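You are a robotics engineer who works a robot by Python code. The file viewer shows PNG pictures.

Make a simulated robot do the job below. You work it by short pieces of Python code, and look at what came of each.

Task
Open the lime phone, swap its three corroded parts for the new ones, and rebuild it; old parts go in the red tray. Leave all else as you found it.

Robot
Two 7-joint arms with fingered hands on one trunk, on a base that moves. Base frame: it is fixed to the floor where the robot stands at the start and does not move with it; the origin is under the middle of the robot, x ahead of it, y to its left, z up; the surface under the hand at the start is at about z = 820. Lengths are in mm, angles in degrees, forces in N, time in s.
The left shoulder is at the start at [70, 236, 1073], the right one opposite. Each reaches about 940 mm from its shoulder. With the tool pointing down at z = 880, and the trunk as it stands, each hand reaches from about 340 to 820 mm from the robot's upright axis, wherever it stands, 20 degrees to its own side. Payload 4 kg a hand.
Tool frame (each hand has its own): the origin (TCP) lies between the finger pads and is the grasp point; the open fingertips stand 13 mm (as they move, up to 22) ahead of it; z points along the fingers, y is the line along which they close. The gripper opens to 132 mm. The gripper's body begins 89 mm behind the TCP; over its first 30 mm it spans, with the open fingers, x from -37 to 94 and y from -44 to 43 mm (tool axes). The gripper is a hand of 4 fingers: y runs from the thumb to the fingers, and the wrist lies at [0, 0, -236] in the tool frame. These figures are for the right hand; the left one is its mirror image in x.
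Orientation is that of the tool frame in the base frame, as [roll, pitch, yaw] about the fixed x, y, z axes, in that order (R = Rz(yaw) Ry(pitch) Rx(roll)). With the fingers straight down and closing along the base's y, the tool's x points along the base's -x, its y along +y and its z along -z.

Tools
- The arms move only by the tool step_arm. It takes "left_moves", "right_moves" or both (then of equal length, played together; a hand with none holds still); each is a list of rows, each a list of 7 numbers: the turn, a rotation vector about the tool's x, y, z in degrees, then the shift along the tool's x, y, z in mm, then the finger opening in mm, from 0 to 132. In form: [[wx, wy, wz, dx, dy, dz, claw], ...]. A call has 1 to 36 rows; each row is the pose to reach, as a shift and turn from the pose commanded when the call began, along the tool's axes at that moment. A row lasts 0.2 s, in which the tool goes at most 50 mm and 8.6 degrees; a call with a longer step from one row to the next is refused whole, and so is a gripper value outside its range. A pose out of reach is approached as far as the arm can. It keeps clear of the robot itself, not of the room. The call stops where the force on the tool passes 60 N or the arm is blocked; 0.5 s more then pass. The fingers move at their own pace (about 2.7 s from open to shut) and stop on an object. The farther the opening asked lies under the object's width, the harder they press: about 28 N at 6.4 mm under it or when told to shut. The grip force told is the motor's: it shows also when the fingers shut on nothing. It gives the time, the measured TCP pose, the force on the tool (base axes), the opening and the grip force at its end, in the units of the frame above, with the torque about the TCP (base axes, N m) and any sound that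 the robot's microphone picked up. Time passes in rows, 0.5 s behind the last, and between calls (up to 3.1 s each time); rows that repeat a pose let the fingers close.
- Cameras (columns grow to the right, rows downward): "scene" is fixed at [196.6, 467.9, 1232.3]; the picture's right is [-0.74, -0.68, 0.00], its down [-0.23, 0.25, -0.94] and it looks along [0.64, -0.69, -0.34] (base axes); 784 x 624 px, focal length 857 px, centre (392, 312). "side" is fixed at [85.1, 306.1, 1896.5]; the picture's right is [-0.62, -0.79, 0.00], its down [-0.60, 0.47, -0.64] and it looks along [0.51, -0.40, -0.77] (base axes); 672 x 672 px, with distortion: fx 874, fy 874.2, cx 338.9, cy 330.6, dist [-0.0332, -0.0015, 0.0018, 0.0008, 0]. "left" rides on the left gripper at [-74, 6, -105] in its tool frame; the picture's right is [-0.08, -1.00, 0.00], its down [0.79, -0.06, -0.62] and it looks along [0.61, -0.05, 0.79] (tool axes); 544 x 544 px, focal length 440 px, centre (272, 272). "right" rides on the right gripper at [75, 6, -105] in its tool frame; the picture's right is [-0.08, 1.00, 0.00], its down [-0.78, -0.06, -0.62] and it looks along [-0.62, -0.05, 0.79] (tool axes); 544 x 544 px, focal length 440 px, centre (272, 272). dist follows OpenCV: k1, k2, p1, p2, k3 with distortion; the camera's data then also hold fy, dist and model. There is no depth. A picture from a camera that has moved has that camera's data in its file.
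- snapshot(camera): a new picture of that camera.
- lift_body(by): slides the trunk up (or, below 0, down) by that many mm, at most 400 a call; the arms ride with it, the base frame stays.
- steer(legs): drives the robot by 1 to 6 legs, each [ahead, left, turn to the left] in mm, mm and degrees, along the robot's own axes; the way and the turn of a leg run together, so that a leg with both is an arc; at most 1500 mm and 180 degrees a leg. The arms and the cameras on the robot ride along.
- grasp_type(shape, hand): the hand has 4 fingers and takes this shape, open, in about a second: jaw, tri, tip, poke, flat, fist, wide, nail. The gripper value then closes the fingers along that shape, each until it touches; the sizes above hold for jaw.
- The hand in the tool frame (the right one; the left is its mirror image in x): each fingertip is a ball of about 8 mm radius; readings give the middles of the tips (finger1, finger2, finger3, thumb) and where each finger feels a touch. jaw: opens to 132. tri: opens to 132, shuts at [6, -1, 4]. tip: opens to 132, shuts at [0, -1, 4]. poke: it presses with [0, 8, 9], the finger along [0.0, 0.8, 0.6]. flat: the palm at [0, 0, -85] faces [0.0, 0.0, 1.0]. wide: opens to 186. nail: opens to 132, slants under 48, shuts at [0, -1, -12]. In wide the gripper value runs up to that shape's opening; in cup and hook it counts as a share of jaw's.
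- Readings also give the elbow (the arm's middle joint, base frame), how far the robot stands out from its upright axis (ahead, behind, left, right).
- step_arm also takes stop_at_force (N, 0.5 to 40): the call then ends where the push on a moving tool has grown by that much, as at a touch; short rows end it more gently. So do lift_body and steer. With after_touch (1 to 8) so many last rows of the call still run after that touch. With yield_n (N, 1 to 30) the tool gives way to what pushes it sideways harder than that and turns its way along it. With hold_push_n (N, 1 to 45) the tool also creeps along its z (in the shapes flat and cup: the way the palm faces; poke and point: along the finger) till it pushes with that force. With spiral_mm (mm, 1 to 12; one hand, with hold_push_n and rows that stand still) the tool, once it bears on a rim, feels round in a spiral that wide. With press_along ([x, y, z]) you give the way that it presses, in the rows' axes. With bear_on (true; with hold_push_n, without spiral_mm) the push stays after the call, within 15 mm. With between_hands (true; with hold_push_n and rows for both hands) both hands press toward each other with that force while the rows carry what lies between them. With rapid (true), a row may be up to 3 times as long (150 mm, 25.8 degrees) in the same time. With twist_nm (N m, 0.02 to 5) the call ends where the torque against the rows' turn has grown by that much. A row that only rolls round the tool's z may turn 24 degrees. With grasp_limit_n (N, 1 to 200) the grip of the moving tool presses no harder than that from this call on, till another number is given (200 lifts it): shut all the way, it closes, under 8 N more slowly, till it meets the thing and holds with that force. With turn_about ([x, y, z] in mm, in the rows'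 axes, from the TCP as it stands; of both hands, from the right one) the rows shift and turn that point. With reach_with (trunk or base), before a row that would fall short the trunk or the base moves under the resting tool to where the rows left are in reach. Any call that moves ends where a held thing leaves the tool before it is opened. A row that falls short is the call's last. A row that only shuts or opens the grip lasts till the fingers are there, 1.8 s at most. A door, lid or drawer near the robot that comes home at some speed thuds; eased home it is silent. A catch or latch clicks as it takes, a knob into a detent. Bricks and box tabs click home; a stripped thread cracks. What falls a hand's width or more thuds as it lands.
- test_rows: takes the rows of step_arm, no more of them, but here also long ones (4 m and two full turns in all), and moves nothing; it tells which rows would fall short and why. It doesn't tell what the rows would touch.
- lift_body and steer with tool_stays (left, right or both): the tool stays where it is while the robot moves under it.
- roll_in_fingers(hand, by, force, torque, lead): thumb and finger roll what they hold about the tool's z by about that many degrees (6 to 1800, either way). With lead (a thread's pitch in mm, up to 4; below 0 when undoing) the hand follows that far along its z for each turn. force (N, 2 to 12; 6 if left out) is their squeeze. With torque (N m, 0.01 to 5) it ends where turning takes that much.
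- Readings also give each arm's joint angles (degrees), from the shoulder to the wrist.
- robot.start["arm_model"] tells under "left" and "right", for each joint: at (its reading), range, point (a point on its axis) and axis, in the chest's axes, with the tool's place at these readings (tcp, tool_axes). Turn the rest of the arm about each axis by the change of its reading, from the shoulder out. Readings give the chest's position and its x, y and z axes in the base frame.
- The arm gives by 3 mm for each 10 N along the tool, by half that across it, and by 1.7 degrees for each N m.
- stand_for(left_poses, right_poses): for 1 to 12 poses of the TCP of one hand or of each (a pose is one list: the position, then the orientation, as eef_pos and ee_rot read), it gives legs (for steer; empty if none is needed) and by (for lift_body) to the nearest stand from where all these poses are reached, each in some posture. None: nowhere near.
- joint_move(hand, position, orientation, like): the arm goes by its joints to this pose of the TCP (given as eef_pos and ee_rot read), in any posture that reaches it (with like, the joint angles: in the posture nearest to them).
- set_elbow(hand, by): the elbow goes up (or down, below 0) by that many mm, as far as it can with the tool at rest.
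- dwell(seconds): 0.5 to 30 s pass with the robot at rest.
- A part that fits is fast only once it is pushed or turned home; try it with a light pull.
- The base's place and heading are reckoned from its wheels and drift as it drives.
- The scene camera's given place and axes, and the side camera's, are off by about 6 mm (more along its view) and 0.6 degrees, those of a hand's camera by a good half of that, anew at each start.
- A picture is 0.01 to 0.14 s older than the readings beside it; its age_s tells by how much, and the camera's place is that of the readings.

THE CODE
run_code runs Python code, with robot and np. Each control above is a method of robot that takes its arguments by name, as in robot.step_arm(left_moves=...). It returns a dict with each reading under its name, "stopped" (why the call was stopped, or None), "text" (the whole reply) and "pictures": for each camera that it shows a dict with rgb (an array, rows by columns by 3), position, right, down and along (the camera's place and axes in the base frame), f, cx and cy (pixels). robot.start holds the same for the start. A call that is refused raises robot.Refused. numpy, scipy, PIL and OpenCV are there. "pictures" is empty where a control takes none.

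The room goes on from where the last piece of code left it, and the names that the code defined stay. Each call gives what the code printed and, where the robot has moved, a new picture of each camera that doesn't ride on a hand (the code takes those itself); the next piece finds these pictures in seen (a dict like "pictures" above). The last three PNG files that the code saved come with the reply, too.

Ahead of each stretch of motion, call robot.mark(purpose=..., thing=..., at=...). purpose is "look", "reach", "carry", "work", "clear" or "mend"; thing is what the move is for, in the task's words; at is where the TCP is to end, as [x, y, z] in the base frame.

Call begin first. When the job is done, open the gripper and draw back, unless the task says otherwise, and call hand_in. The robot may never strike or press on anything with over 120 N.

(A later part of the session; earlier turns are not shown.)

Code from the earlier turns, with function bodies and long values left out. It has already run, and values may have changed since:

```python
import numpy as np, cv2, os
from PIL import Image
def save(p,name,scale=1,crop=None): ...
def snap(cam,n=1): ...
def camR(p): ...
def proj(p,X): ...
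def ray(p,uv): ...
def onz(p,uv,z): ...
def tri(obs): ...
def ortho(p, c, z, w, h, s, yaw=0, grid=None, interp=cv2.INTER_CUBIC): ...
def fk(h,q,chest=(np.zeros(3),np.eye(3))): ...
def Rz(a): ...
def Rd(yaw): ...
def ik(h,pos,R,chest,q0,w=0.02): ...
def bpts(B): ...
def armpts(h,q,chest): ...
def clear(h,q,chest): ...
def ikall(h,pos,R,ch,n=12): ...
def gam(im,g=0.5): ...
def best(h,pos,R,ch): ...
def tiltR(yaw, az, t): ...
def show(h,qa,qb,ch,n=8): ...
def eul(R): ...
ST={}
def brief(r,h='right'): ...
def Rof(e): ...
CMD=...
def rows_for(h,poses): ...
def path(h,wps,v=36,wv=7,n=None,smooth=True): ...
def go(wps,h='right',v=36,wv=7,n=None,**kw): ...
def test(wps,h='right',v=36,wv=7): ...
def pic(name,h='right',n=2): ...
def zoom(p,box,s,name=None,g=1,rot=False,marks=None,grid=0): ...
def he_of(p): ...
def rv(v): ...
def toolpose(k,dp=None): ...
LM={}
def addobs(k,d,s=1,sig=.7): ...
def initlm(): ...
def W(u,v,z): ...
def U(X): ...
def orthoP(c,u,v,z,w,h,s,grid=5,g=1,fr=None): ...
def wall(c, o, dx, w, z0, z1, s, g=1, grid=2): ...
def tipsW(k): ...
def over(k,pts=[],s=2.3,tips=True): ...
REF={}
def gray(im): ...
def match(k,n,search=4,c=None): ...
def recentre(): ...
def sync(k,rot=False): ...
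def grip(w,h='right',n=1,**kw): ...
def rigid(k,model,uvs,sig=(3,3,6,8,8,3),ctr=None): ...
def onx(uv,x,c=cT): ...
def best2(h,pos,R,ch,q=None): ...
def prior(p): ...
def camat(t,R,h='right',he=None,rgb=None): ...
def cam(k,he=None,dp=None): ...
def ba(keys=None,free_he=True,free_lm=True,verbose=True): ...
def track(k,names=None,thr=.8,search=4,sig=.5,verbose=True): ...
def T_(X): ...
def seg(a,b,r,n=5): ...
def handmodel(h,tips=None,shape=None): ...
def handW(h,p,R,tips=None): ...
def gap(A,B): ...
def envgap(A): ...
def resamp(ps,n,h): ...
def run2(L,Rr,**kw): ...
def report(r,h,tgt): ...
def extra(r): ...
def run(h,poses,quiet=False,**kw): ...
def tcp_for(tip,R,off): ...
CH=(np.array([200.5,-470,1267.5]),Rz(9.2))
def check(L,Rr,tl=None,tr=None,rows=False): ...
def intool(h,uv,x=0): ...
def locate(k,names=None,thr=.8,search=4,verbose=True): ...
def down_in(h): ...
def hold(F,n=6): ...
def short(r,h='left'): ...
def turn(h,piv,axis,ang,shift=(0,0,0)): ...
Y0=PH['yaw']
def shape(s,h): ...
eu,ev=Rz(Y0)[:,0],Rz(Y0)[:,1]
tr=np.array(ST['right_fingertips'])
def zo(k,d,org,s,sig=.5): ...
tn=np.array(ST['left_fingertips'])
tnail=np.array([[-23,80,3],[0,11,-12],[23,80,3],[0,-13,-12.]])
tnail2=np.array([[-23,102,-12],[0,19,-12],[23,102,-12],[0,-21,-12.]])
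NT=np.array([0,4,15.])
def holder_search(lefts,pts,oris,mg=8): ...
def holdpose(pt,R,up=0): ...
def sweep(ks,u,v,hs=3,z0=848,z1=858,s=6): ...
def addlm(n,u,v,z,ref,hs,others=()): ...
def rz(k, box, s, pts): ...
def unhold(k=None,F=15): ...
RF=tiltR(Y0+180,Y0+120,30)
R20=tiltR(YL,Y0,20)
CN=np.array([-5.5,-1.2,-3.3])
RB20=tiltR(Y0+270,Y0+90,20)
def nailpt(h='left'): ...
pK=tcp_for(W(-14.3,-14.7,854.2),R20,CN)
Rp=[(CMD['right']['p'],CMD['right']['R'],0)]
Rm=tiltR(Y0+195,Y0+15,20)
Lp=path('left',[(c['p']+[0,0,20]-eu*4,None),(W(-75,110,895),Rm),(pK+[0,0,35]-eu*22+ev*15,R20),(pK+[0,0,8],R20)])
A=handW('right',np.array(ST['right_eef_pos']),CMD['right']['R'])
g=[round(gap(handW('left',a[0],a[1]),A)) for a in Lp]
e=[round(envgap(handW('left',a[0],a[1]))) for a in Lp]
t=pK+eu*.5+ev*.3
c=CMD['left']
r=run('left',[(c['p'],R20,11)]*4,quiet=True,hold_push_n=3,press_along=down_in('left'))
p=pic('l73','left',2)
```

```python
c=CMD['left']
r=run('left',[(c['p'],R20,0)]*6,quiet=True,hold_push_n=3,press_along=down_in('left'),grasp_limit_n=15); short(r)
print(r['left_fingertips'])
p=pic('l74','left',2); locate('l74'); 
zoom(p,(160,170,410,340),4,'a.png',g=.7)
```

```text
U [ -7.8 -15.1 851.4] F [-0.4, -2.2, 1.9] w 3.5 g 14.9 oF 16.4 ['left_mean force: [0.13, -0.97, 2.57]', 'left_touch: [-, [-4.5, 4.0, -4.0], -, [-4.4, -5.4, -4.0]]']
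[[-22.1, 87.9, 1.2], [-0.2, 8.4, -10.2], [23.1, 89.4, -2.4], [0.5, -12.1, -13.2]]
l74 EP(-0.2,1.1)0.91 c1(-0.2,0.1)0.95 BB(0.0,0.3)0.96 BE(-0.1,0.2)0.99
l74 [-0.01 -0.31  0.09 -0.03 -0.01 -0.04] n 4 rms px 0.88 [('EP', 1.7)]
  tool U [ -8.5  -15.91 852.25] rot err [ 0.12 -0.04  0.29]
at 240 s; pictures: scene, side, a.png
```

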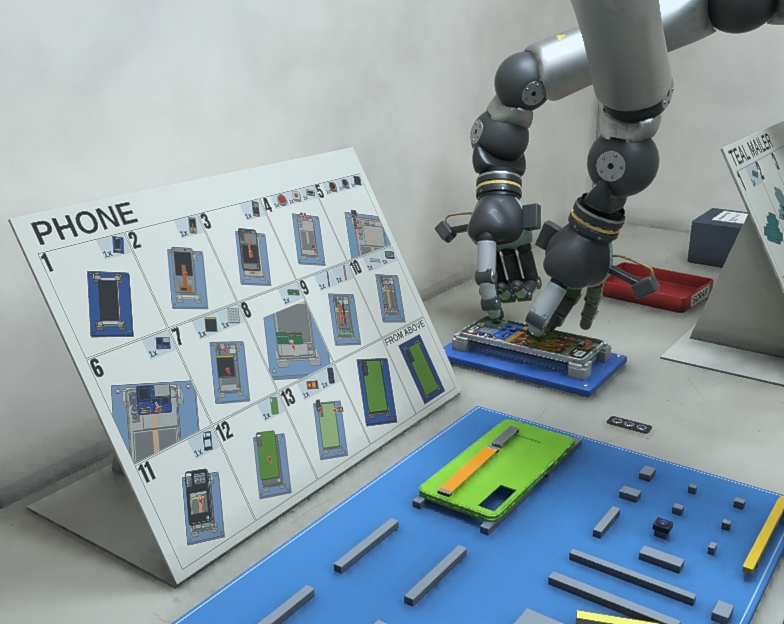

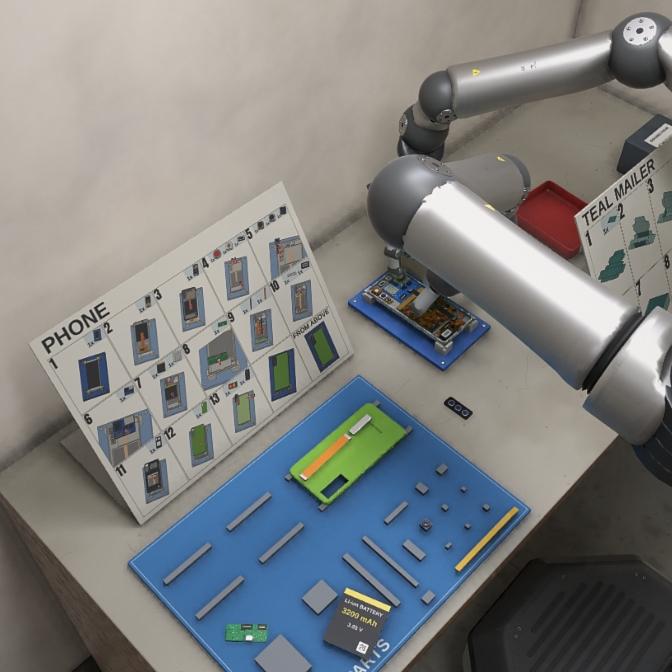

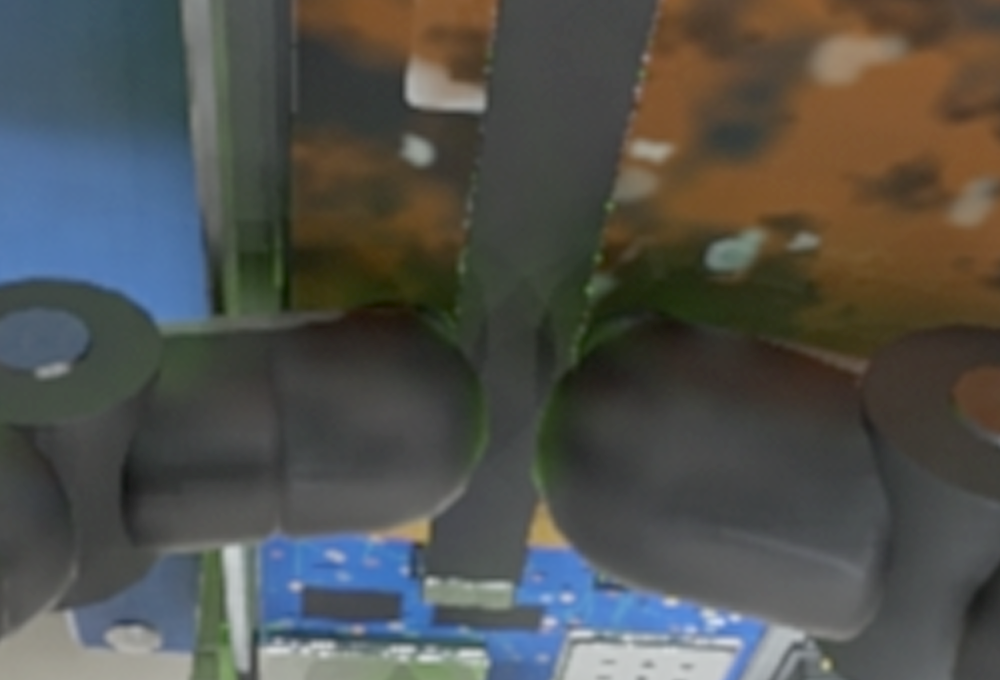

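```python
c=CMD['left']; p0=c['p'].copy()
r=run('left',[(p0+[0,0,d],R20,0) for d in (.8,1.6,2.3,3,3.6,3.6)],quiet=True); short(r)
print(r['left_fingertips'])
p=pic('l75','left',2); locate('l75'); 
zoom(p,(120,40,420,340),3.4,'a.png',g=.8)
```

```text
U [ -9.4 -15.9 853.7] F [-0.2, -0.3, -3.8] w 1.2 g 14.8 oF 13.4 ['left_touch: [-, [-3.5, 3.6, -2.9], -, [-6.0, -5.3, -2.8]]']
[[-23.1, 78.2, 4.6], [0.5, 9.4, -10.3], [22.7, 77.4, 3.9], [1.2, -11.6, -12.3]]
l75 EP(0.7,-0.2)0.91 c1(0.7,0.4)0.95 BB(0.6,1.0)0.97 BE(0.5,0.6)0.99 BF(0.6,0.9)0.83
l75 [ 0.1  -0.48 -0.43  0.03 -0.09  0.2 ] n 5 rms px 0.53 []
  tool U [ -8.74 -15.83 853.38] rot err [ 0.15 -0.14  0.51]
at 242 s; pictures: scene, side, a.png
```

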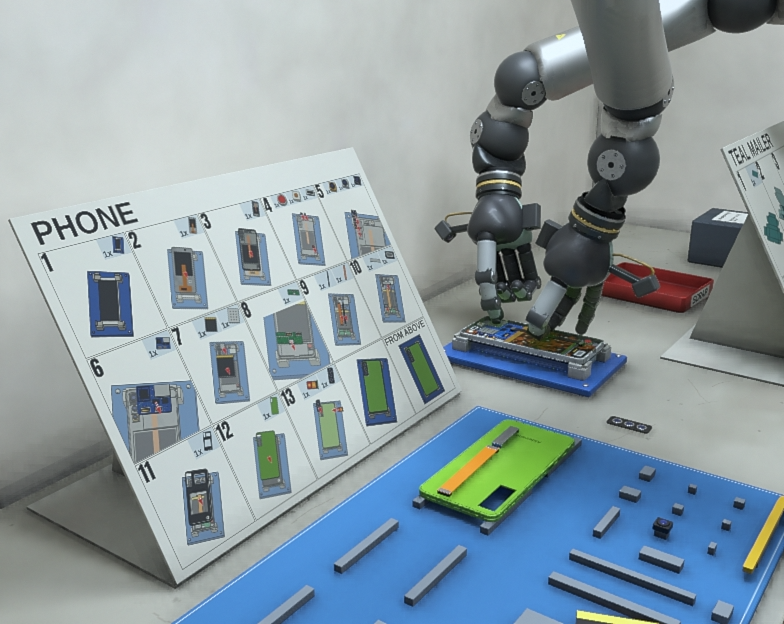

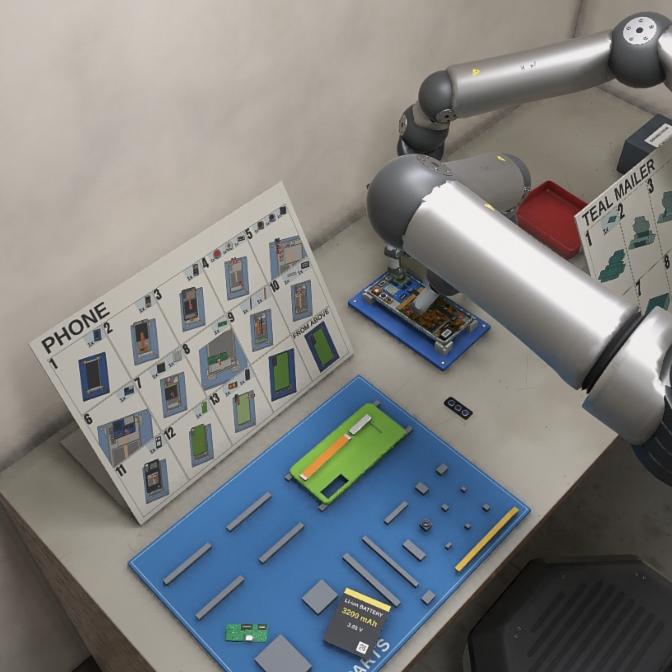

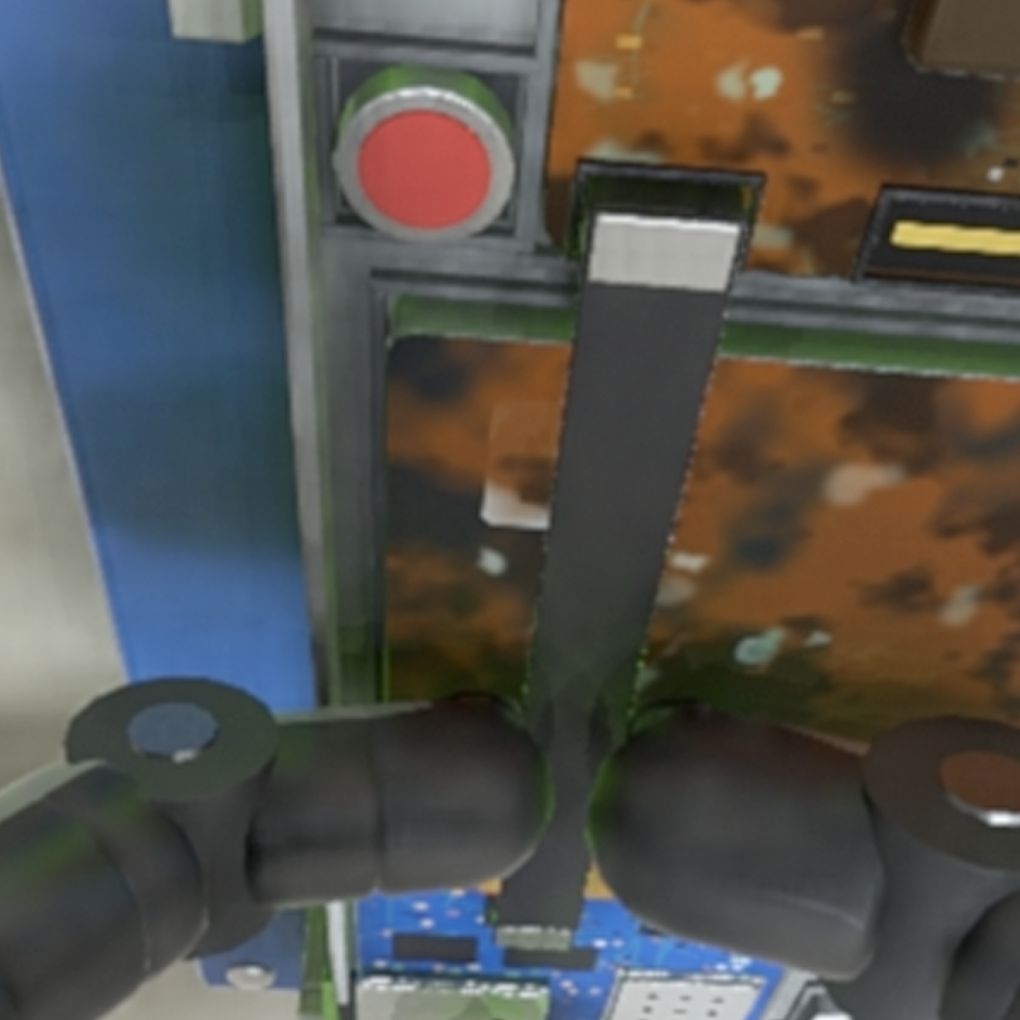

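```python
r=run('left',[(p0+[0,0,d],R20,0) for d in (4.2,4.8,4.8)],quiet=True); short(r)
print(r['left_fingertips'])
p=pic('l76','left',2); locate('l76'); 
zoom(p,(120,40,420,340),3.4,'a.png',g=.8)
```

```text
U [ -8.  -16.  852.7] F [-1.0, -1.1, -4.6] w 0.8 g 15.1 oF 12.9 ['left_touch: [-, [-3.6, 4.4, -2.3], -, [-5.1, -5.3, -3.2]]']
[[-23.1, 78.2, 4.6], [0.5, 9.4, -10.3], [22.7, 77.4, 3.9], [1.2, -11.6, -12.3]]
l76 EP(-0.0,-0.6)0.90 c1(0.1,0.0)0.94 BB(1.5,1.2)0.97 BE(1.3,0.5)0.99 BF(1.4,1.0)0.82
l76 [-0.3  -0.41 -0.61  0.05 -0.44  0.22] n 5 rms px 0.66 [('EP', 1.3)]
  tool U [ -8.91 -15.71 853.72] rot err [ 0.19 -0.52  0.53]
at 243 s; pictures: scene, side, a.png
```

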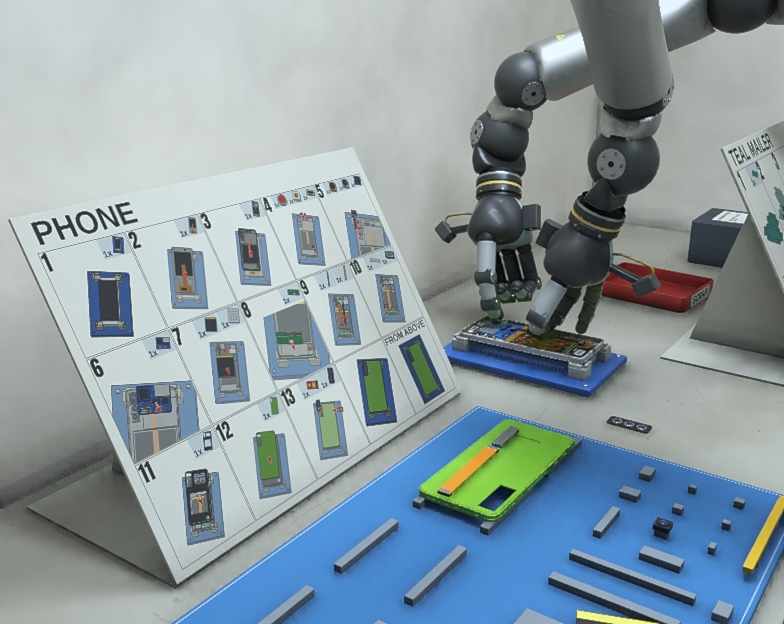

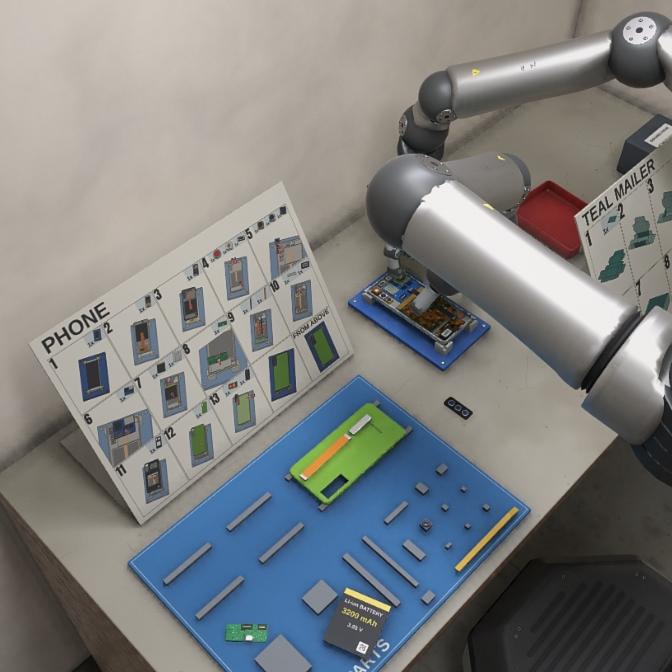

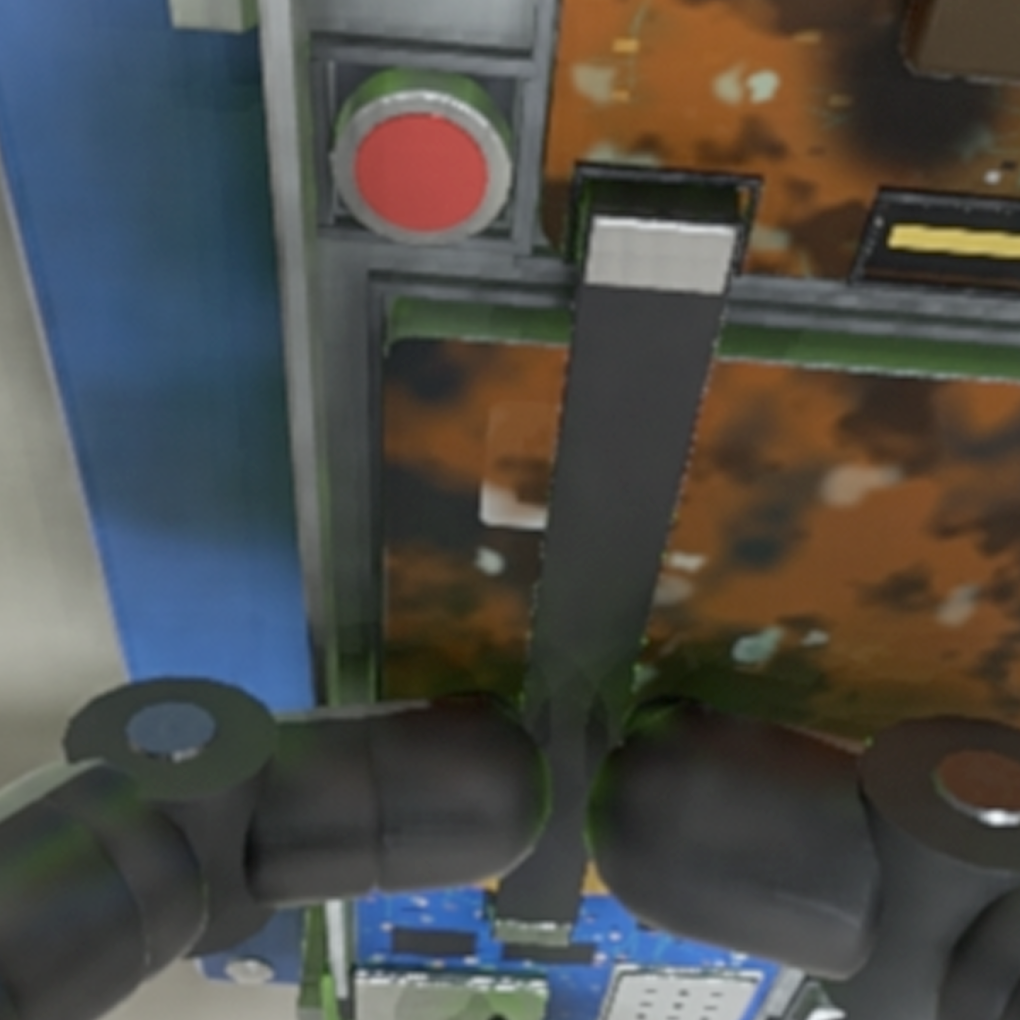

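```python
r=hold(26,7); short(r)
p=pic('l77','left',2); locate('l77'); 
zoom(p,(120,40,420,340),3.4,'a.png',g=.8)
```

```text
R t 244.2 U [ 58.6 -23.  868.8] err [ 1.4 -0.9  1.7] [ 0.6  0.4 -0.5] F [-3.9, -1.3, 25.1] M [0.1, 0.05, 0.0] w 0.1 g 0.0 q [90, 9, -122, 52, -48, 47, -122] clr 113
   >> left_mean force: [0.33, -0.2, -0.3]
   >> left_touch: [-, [-3.6, 3.9, -3.2], -, [-4.9, -5.7, -3.3]]
   >> right_mean force: [-3.18, -1.53, 25.29]
   >> right_still pressing with: 26
   >> right_touch: [-, -, -, [6.0, 2.5, 13.3]]
   >> heard: pop
U [ -8.3 -15.8 854.6] F [-0.7, 0.8, -0.1] w 1.1 g 7.1 oF 25.1 ['left_mean force: [0.33, -0.2, -0.3]', 'left_touch: [-, [-3.6, 3.9, -3.2], -, [-4.9, -5.7, -3.3]]', 'heard: pop']
l77 EP(-0.1,-0.8)0.91 c1(-0.1,-0.6)0.96 BB(0.2,-0.2)0.97 BE(0.0,-0.4)0.97 BF(0.1,-0.3)0.89
l77 [-0.04  0.41 -0.04  0.   -0.05  0.14] n 5 rms px 0.31 []
  tool U [ -8.64 -15.28 855.78] rot err [ 0.15 -0.13  0.5 ]
at 244 s; pictures: scene, side, a.png
```

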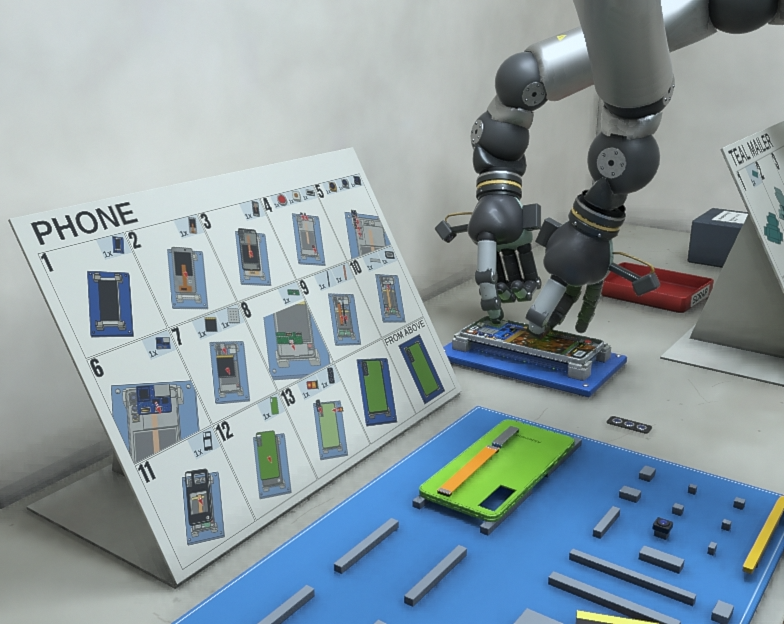

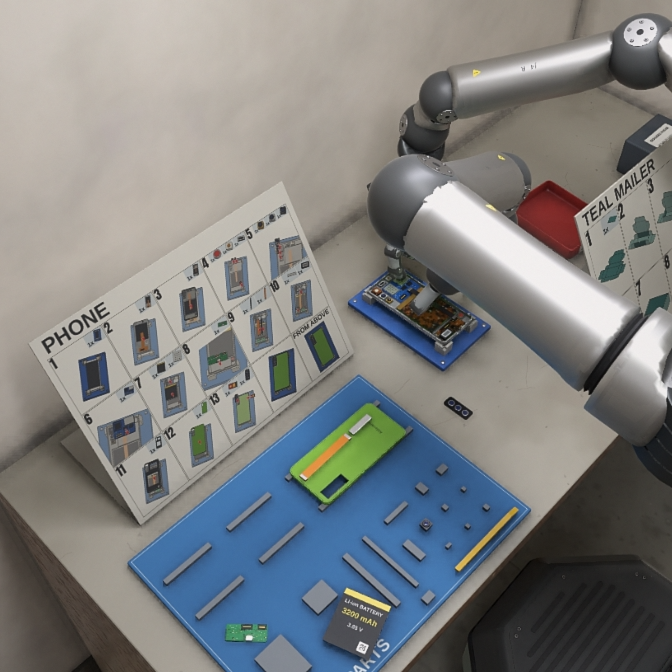

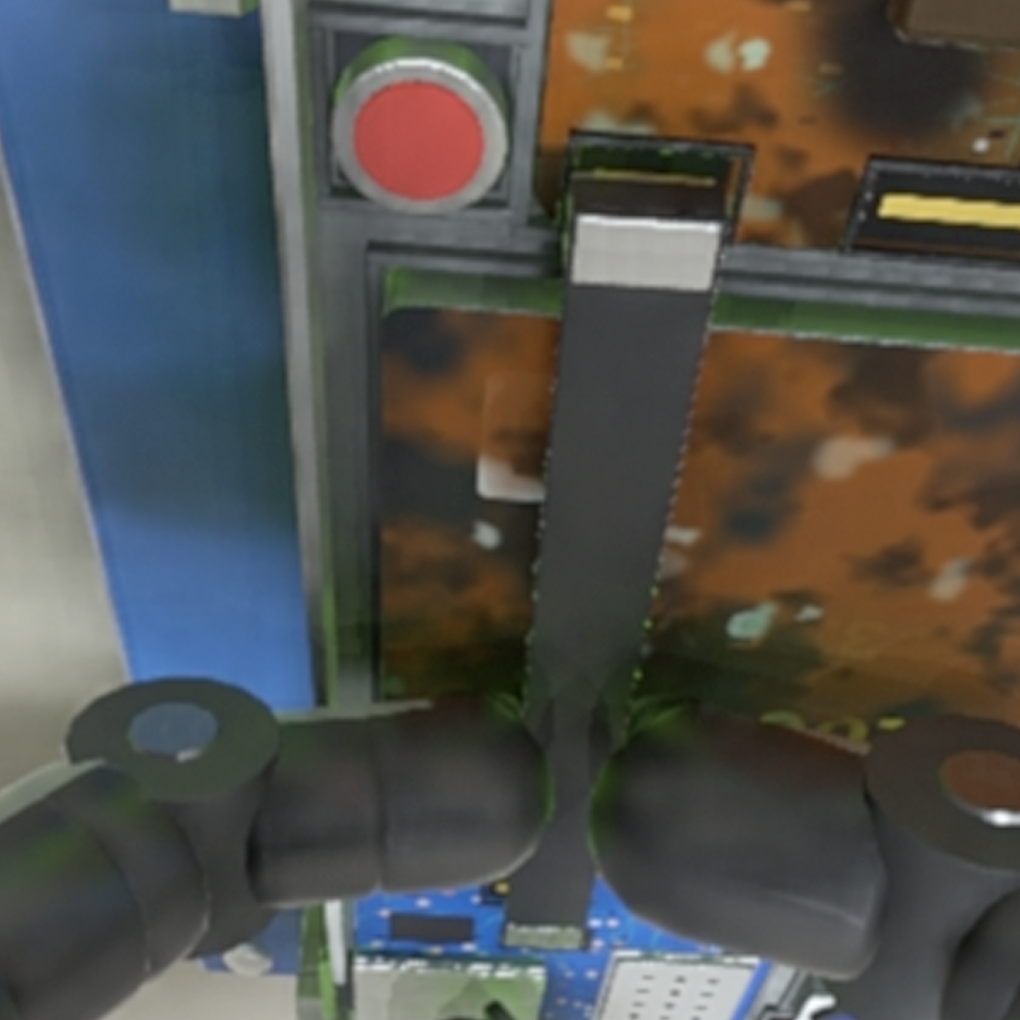

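```python
for n in LM: print(n,U(LM[n]).round(1),REF.get(n))
print('NT',NT,'tn',tn,'tnail',tnail,'tnail2',tnail2,'tr',tr)
pSp=tcp_for(W(-70.2,18.3,853.8),R20,CN)
tips16=[[-22.9,102,-12.3],[0.1,19,-9.9],[23.6,101.4,-12.0],[0.1,-19,-12.4]]
tipsg=[[-23.1,78.2,4.6],[0.5,16,-10.3],[22.7,77.4,3.9],[1.2,-18,-12.3]]
for pt in [(0,8,854.1),(-10,8,854.1),(-15,12,854.1),(-20,15,854.1),(-10,20,854.1)]:
    pH_=holdpose(pt,RF); B=handW('right',pH_,RF,tr)
    q,e=best2('right',pH_,RF,CH,ST['right_joint angles'])
    print(pt,[round(gap(handW('left',pSp+[0,0,d],R20,t_),B)) for t_ in (tips16,tipsg) for d in (0,20)],round(envgap(B)),q.round(0),round(e,2))
q,e=best2('left',pSp,R20,CH,ST['left_joint angles']); print(q.round(0),e, envgap(handW('left',pSp,R20,tips16)))
```

```text
L1 [ 67.5  25.8 859.7] None
L2 [ 54.5  25.8 859.6] None
L3 [ 41.6  25.8 859.6] None
S4 [ 92.8 -52.6 833.1] ('l1', 4.5)
S2 [-93.2 -52.6 833. ] ('p1', 5.5)
S3 [ 92.8  52.4 833.2] ('l1', 5.5)
D2 [ 83.4 -74.5 820. ] ('l1', 6)
S1 [-93.1  52.1 833.1] ('p1', 5.5)
T [-55.4  -0.2 857.6] None
D1 [  62.5 -121.8  820. ] ('p1', 7)
D4 [135.4 -94.5 819.9] ('l1', 6)
D3 [213.2 -33.2 820. ] ('l1', 6)
W1 [ 34.9  17.7 857.7] None
W2 [ 34.8  33.4 857.5] None
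W3 [ 75.2  33.5 857.6] None
W4 [ 75.3  18.2 857.6] None
C1 [ 68.9  25.8 855.4] None
C2 [ 54.1  26.  854. ] None
C3 [ 41.6  25.7 853.6] None
FC [ 74.8  -9.7 853.3] ('l34', 3.8)
c1 [ 69.1  26.3 855.6] ('l34', 3.6)
EP [ 75.2   6.2 852.3] ('l34', 3.2)
Hfr [ 61.2   1.2 852.7] None
Bnl [ 26.3  14.7 855.5] None
c3 [ 41.5  26.2 854.2] None
Hnr [ 49.1   1.2 852.7] None
K1 [ 63.5  27.5 854.5] None
P1 [ 65.7  -9.3 851.2] None
Hnl [ 49.2   9.3 852.7] None
c2 [ 54.1  26.3 854.8] None
SC [ 48.3 -11.5 854.2] None
Bfl [ 36.3  14.6 855.9] None
Bfr [ 36.1 -25.3 855.6] None
Bnr [ 26.2 -25.2 855.6] None
Hfl [ 61.2   9.2 852.8] None
SH [ 55.2   5.2 852.8] ('l34', 9.5)
BA [  2.   21.  854.1] ('l34', 6)
BB [-43.  21. 854.] ('l34', 6)
BC [ -6.   -6.  854.1] ('l34', 3.6)
BD [  6.  -25.  854.1] ('l33', 5)
BE [-33.  -25.  854.1] ('l33', 5.5)
BF [-25.   22.  854.1] ('l34', 7)
CHP [ 42.5 -12.  851.8] ('l34', 4.5)
NT [ 0.  4. 15.] tn [[-23.2 102.9 -12.7]
 [  0.2  29.6 -11. ]
 [ 22.8  99.3  -8.1]
 [  0.1 -32.4 -12.9]] tnail [[-23.  80.   3.]
 [  0.  11. -12.]
 [ 23.  80.   3.]
 [  0. -13. -12.]] tnail2 [[-23. 102. -12.]
 [  0.  19. -12.]
 [ 23. 102. -12.]
 [  0. -21. -12.]] tr [[ 23.1  11.2 -33.2]
 [ -0.1  10.9 -33.5]
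 [-23.5  11.6 -33.1]
 [  0.1   0.5   4.1]]
(0, 8, 854.1) [22, 17, 23, 17] 107 [  87.   15. -110.   68.  -56.   32. -121.] 0.0
(-10, 8, 854.1) [12, 7, 14, 7] 111 [  86.   17. -108.   71.  -57.   30. -120.] 0.0
(-15, 12, 854.1) [8, 5, 10, 4] 110 [  86.   17. -107.   72.  -57.   29. -120.] 0.0
(-20, 15, 854.1) [4, 2, 5, -1] 110 [  85.   17. -106.   73.  -58.   27. -120.] 0.0
(-10, 20, 854.1) [15, 13, 14, 7] 101 [  86.   15. -107.   69.  -58.   29. -121.] 0.0
[  99.    7. -123.  108.  -60.  -21.   99.] 0.0015620420106361723 76.21184675630953
at 244 s; pictures: none, as the robot has not moved
```

```python
pK2=tcp_for(W(-106.5,304,845),RB20,CN)
robot.mark(purpose='carry',thing='black flex cable',at=pK2.round(0).tolist())
c=CMD['left']; p0=c['p'].copy()
r=run('left',[(p0+[0,0,d],c['R'],0) for d in (1.5,3.5,6)],quiet=True,grasp_limit_n=8); short(r)
p=pic('l78','left',2); zoom(p,(120,40,420,340),3.4,'a.png',g=.8)
if r['left_width']>0.3 and 'left_touch' in r['text']:
    pr_=unhold(None,26); c=CMD['left']
    Lp=path('left',[(c['p']+[0,0,30]-eu*6,None),(W(-65,120,893),tiltR(Y0+205,Y0+25,20)),(pK2+[0,0,27],RB20),(pK2+[0,0,6],RB20)],v=30,wv=6)
    pH_=holdpose((0,10,854.1),RF,5)
    R1=[(CMD['right']['p']+[0,0,d],CMD['right']['R'],0) for d in (3,7,11,15,19,22)]
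    n=len(Lp); k=n-len(R1)-9
    a=R1[-1][0]; b=pH_
    R2=[R1[-1]]*k+[(a+(b-a)*s,RF,0) for s in (.04,.14,.28,.45,.62,.78,.9,.97,1)]
    Rp=R1+R2
    print(U(a),U(b))
    if check(Lp,Rp,None,tr,rows=True):
        r=run2(Lp,Rp)
        p=pic('l79','left',2); zoom(p,(0,0,544,544),2,'a.png',g=.8)
```

```text
U [ -6.8 -14.9 861.7] F [-0.3, -0.3, 1.1] w 1.7 g 3.9 oF 24.8 ['left_touch: [-, [-3.8, 4.3, -2.4], -, [-5.3, -5.8, -3.4]]']
[ 58.5  -22.44 878.08] [  2.98   8.83 873.36]
rows 20 hand gap min 14 end 170 env L 38 R 107
['every row is in reach']
L t 250.8 U [-107.1  309.5  849.5] err [-1.6 -1.1 -0.3] [ 0.  -0.2  0.5] F [1.3, 0.7, 0.1] M [-0.02, -0.01, 0.0] w 1.7 g 3.5 q [101, 35, -130, 112, -74, -8, 164] clr 132
R t 250.8 U [  2.8   7.2 873.2] err [ 0.  -1.6 -0.2] [ 0.   0.4 -0.7] F [-0.3, 0.7, 0.0] M [0.01, -0.01, 0.02] w 0.1 g 0.0 q [91, 15, -115, 72, -49, 34, -114] clr 120
   >> left_touch: [-, [-5.1, 3.9, -2.9], -, [-4.7, -5.2, -2.5]]
at 251 s; pictures: scene, side, a.png
```

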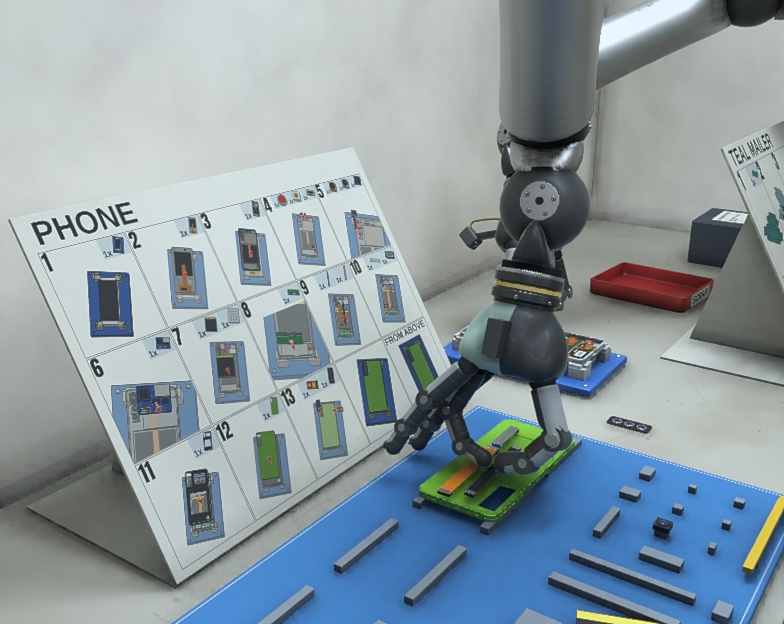

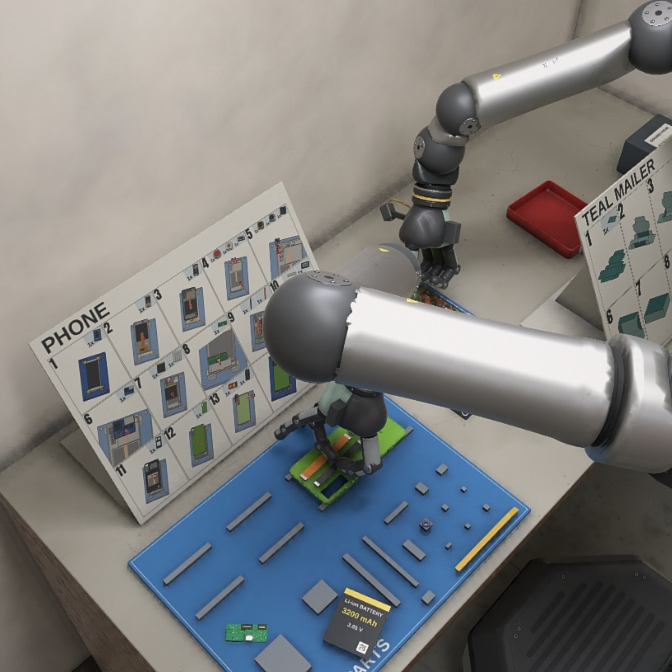

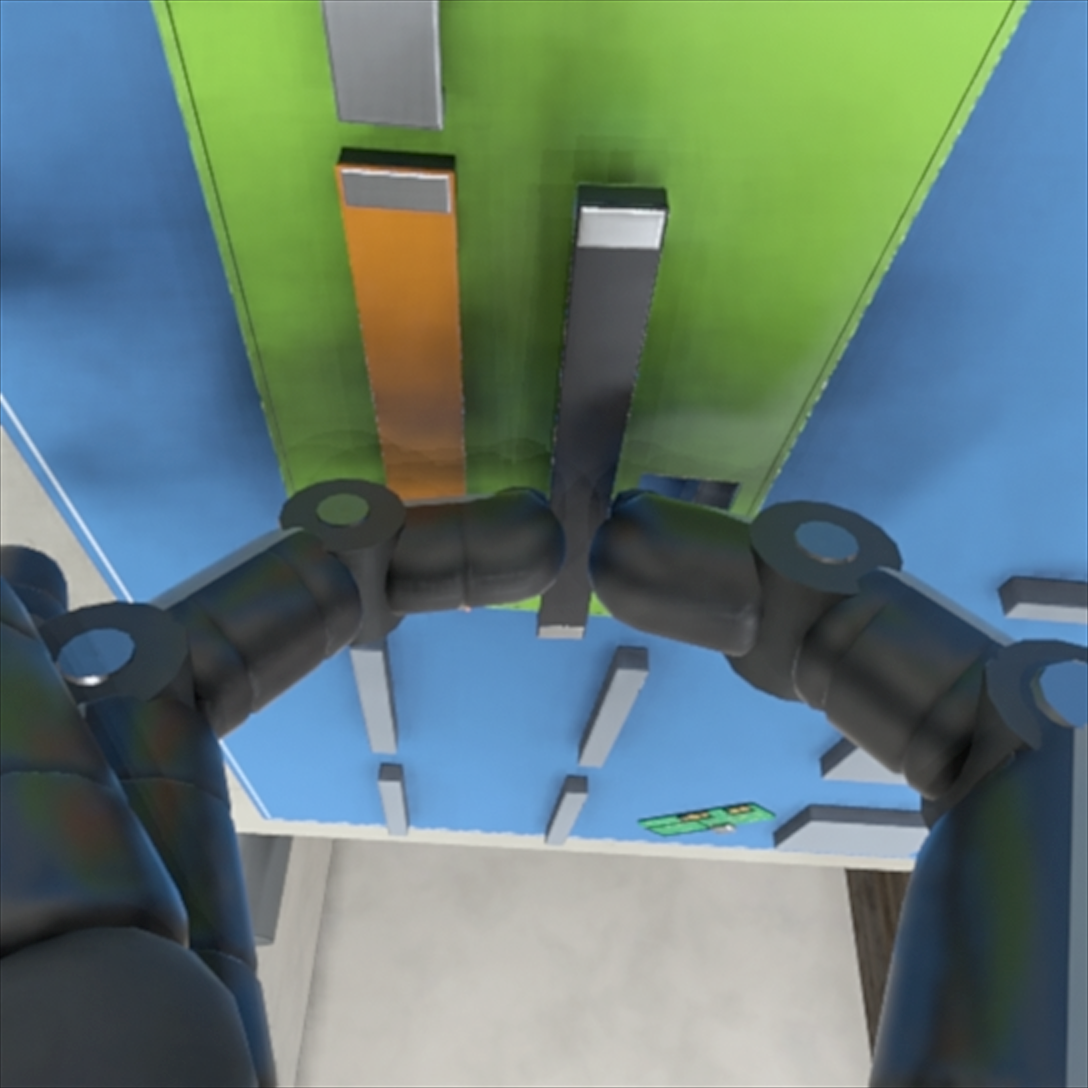

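```python
c=CMD['left']; p0=c['p'].copy()
r=run('left',[(p0+[0,0,-d]+eu*.7,c['R'],0) for d in (2,4,5,5.7,6.2)],quiet=True,stop_at_force=1.5); short(r)
p=pic('l80','left',2); zoom(p,(120,40,420,340),3.4,'a.png',g=.8)
sc_,_=snap('scene',3); zoom(sc_,(360,380,600,550),4,'b.png')
```

```text
L t 252.2 U [-105.9  308.1  844.2] err [-0.9 -2.4  0.6] [ 0.  -0.2  0.5] F [0.1, -0.5, -0.1] M [-0.01, 0.01, -0.01] w 1.9 g 4.3 q [101, 34, -130, 111, -74, -9, 164] clr 128
   >> left_touch: [-, [-5.1, 4.3, -3.0], -, [-5.1, -4.9, -2.8]]
   >> stopped in row 4 (left hand): the force on the tool changed by as much as was asked; the commanded pose now lies on the row's line, as far along as the tool got
U [-105.9  308.1  844.2] F [0.1, -0.5, -0.1] w 1.9 g 4.3 oF 0.4 ['left_touch: [-, [-5.1, 4.3, -3.0], -, [-5.1, -4.9, -2.8]]', "stopped in row 4 (left hand): the force on the tool changed by as much as was asked; the commanded pose now lies on the row's line, as far along as the tool got"]
at 252 s; pictures: scene, side, a.png, b.png
```

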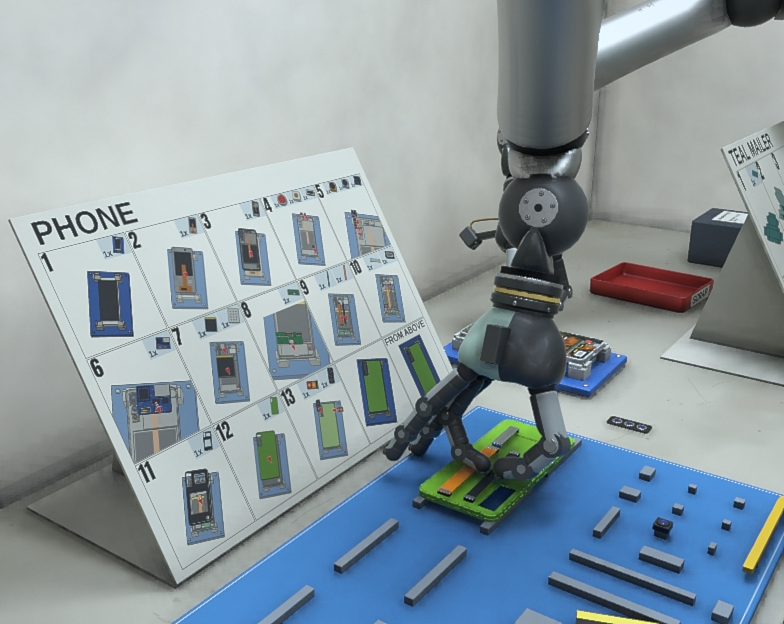

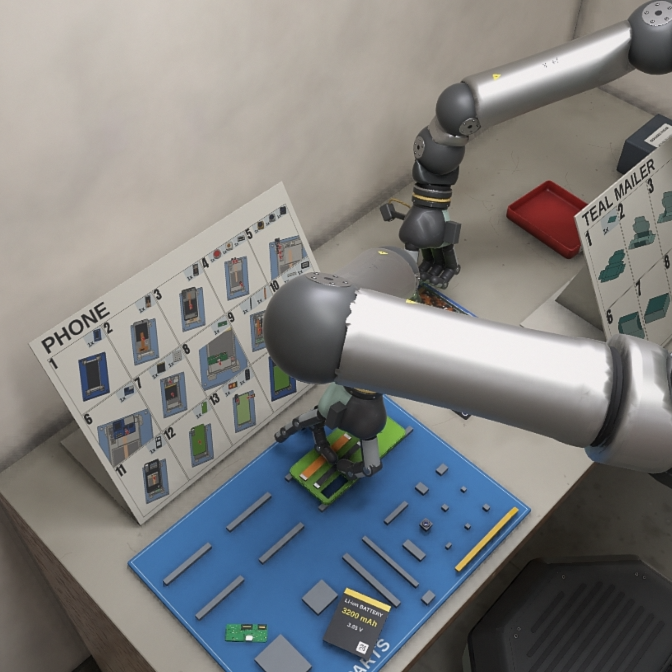

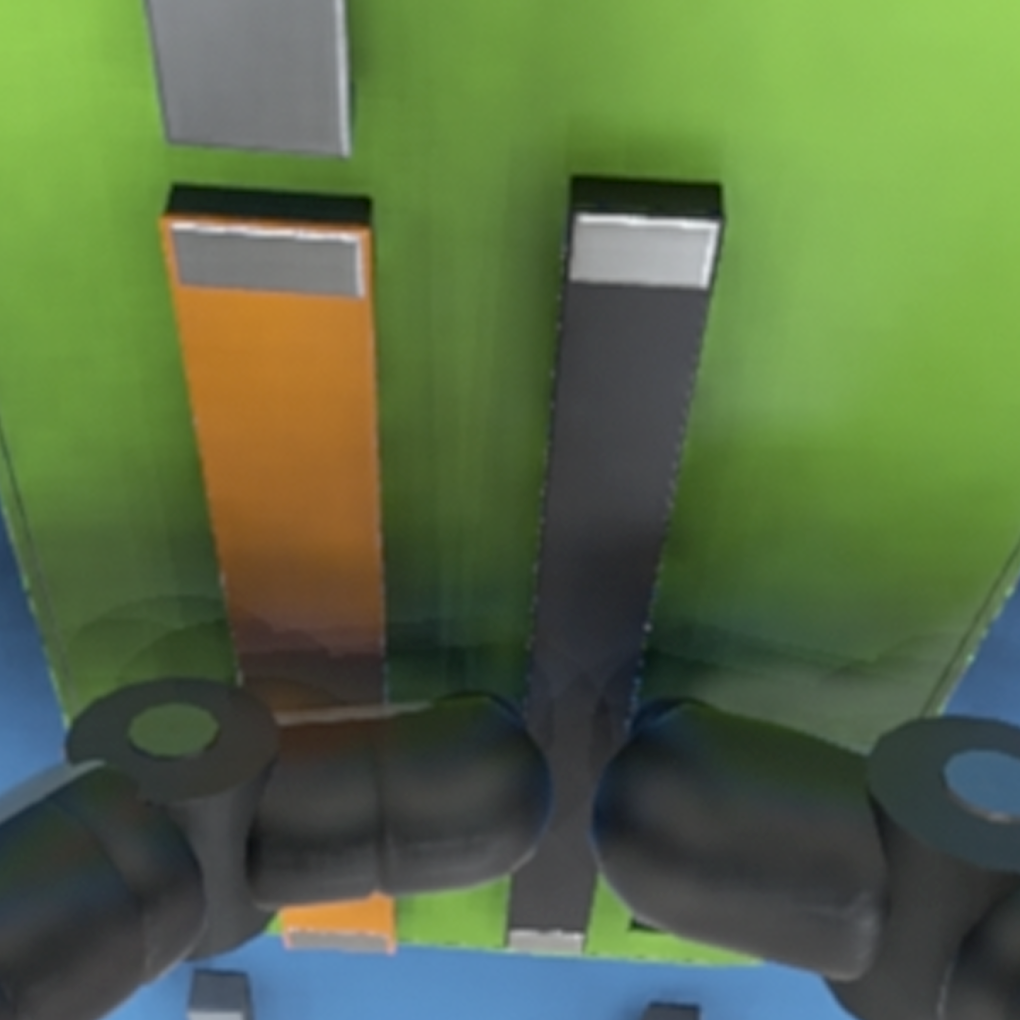

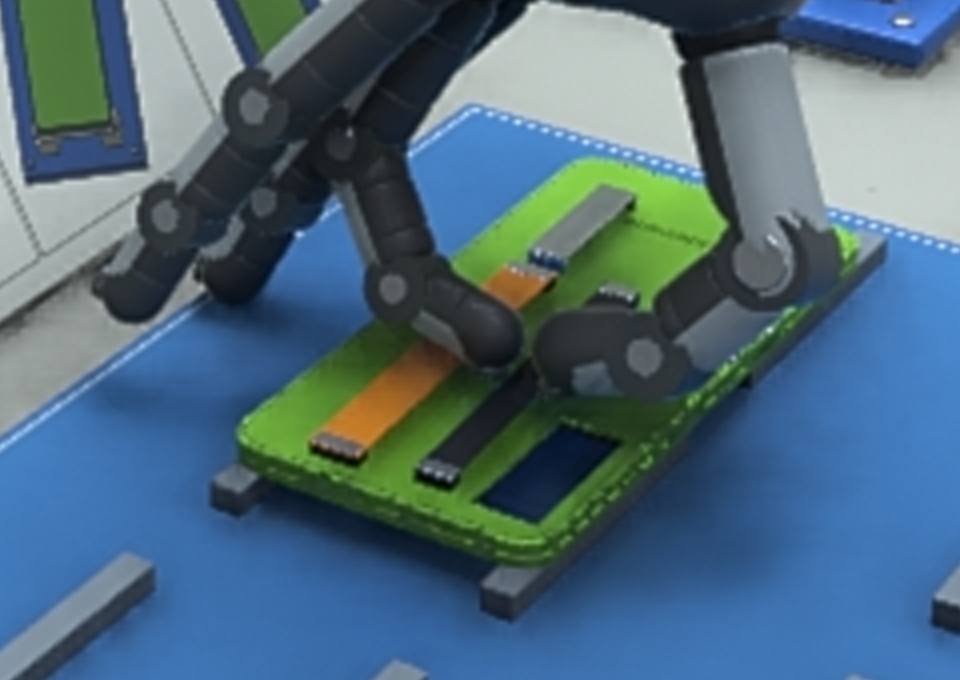

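```python
FK=dict(p=CMD['left']['p'].copy(),R=CMD['left']['R'].copy())
robot.mark(purpose='clear',thing='black flex cable',at=(FK['p']+[0,0,10]).round(0).tolist())
c=CMD['left']; p0=c['p'].copy()
r=run('left',[(p0,c['R'],7),(p0,c['R'],7),(p0+[0,0,3],c['R'],7),(p0+[0,0,10],c['R'],7)],quiet=True); short(r)
p=pic('l81','left',2); zoom(p,(0,0,544,544),1.5,'b.png',g=.8)
c=CMD['left']
Lp=path('left',[(c['p']+[0,0,20]-eu*4,None,10),(W(-95,130,895),tiltR(Y0+200,Y0+20,20),21),(pSp+[0,0,35]-eu*10+ev*8,R20,21),(pSp+[0,0,11],R20,21)])
Rp=[(CMD['right']['p'],CMD['right']['R'],0)]
ok=check(Lp,Rp,tips16,tr,rows=True)
if ok and 'left_touch' not in r['text']:
    robot.mark(purpose='reach',thing='speaker',at=pSp.round(0).tolist())
    r=run('left',Lp); 
    p=pic('l82','left',3); locate('l82'); zoom(p,(0,0,544,544),2,'a.png',g=.8)
    p=pic('p61','right',3); locate('p61')
    print(r['left_fingertips'])
```

```text
U [-105.3  309.6  855.1] F [0.2, -0.2, -1.1] w 6.2 g 0.0 oF 0.3 []
rows 17 hand gap min 20 end 20 env L 39 R 107
['every row is in reach']
L t 258.1 U [-63.1  18.6 864.3] err [0.5 1.6 0.7] [0.2 0.1 0.6] F [0.2, -0.6, 0.4] M [-0.02, 0.0, -0.01] w 20.4 g 0.0 q [100, 7, -121, 109, -61, -19, 100] clr 71
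l82 S1(-1.2,-0.6)0.87 S2(-1.2,-0.4)0.82 D1(-0.9,-0.3)0.90 D3(-0.8,-0.4)0.96 FC(-2.7,-1.1)0.81 BB(-1.9,-0.7)0.99 BF(-2.0,-0.7)0.95
l82 [0.78 0.74 0.58 0.04 0.05 0.01] n 7 rms px 0.63 []
  tool U [-62.89  18.73 864.9 ] rot err [0.14 0.15 0.37]
p61 CHP(-0.2,-0.2)0.83
p61 [ 0.1   0.24 -0.03  0.   -0.    0.01] n 1 rms px 0.04 []
  tool U [  3.4    8.39 874.04] rot err [ 0.08  0.4  -0.37]
[[-23.4, 101.4, -10.6], [-0.5, 17.5, -11.0], [23.2, 101.7, -11.8], [0.1, -19.7, -12.8]]
at 258 s; pictures: scene, side, b.png, a.png
```

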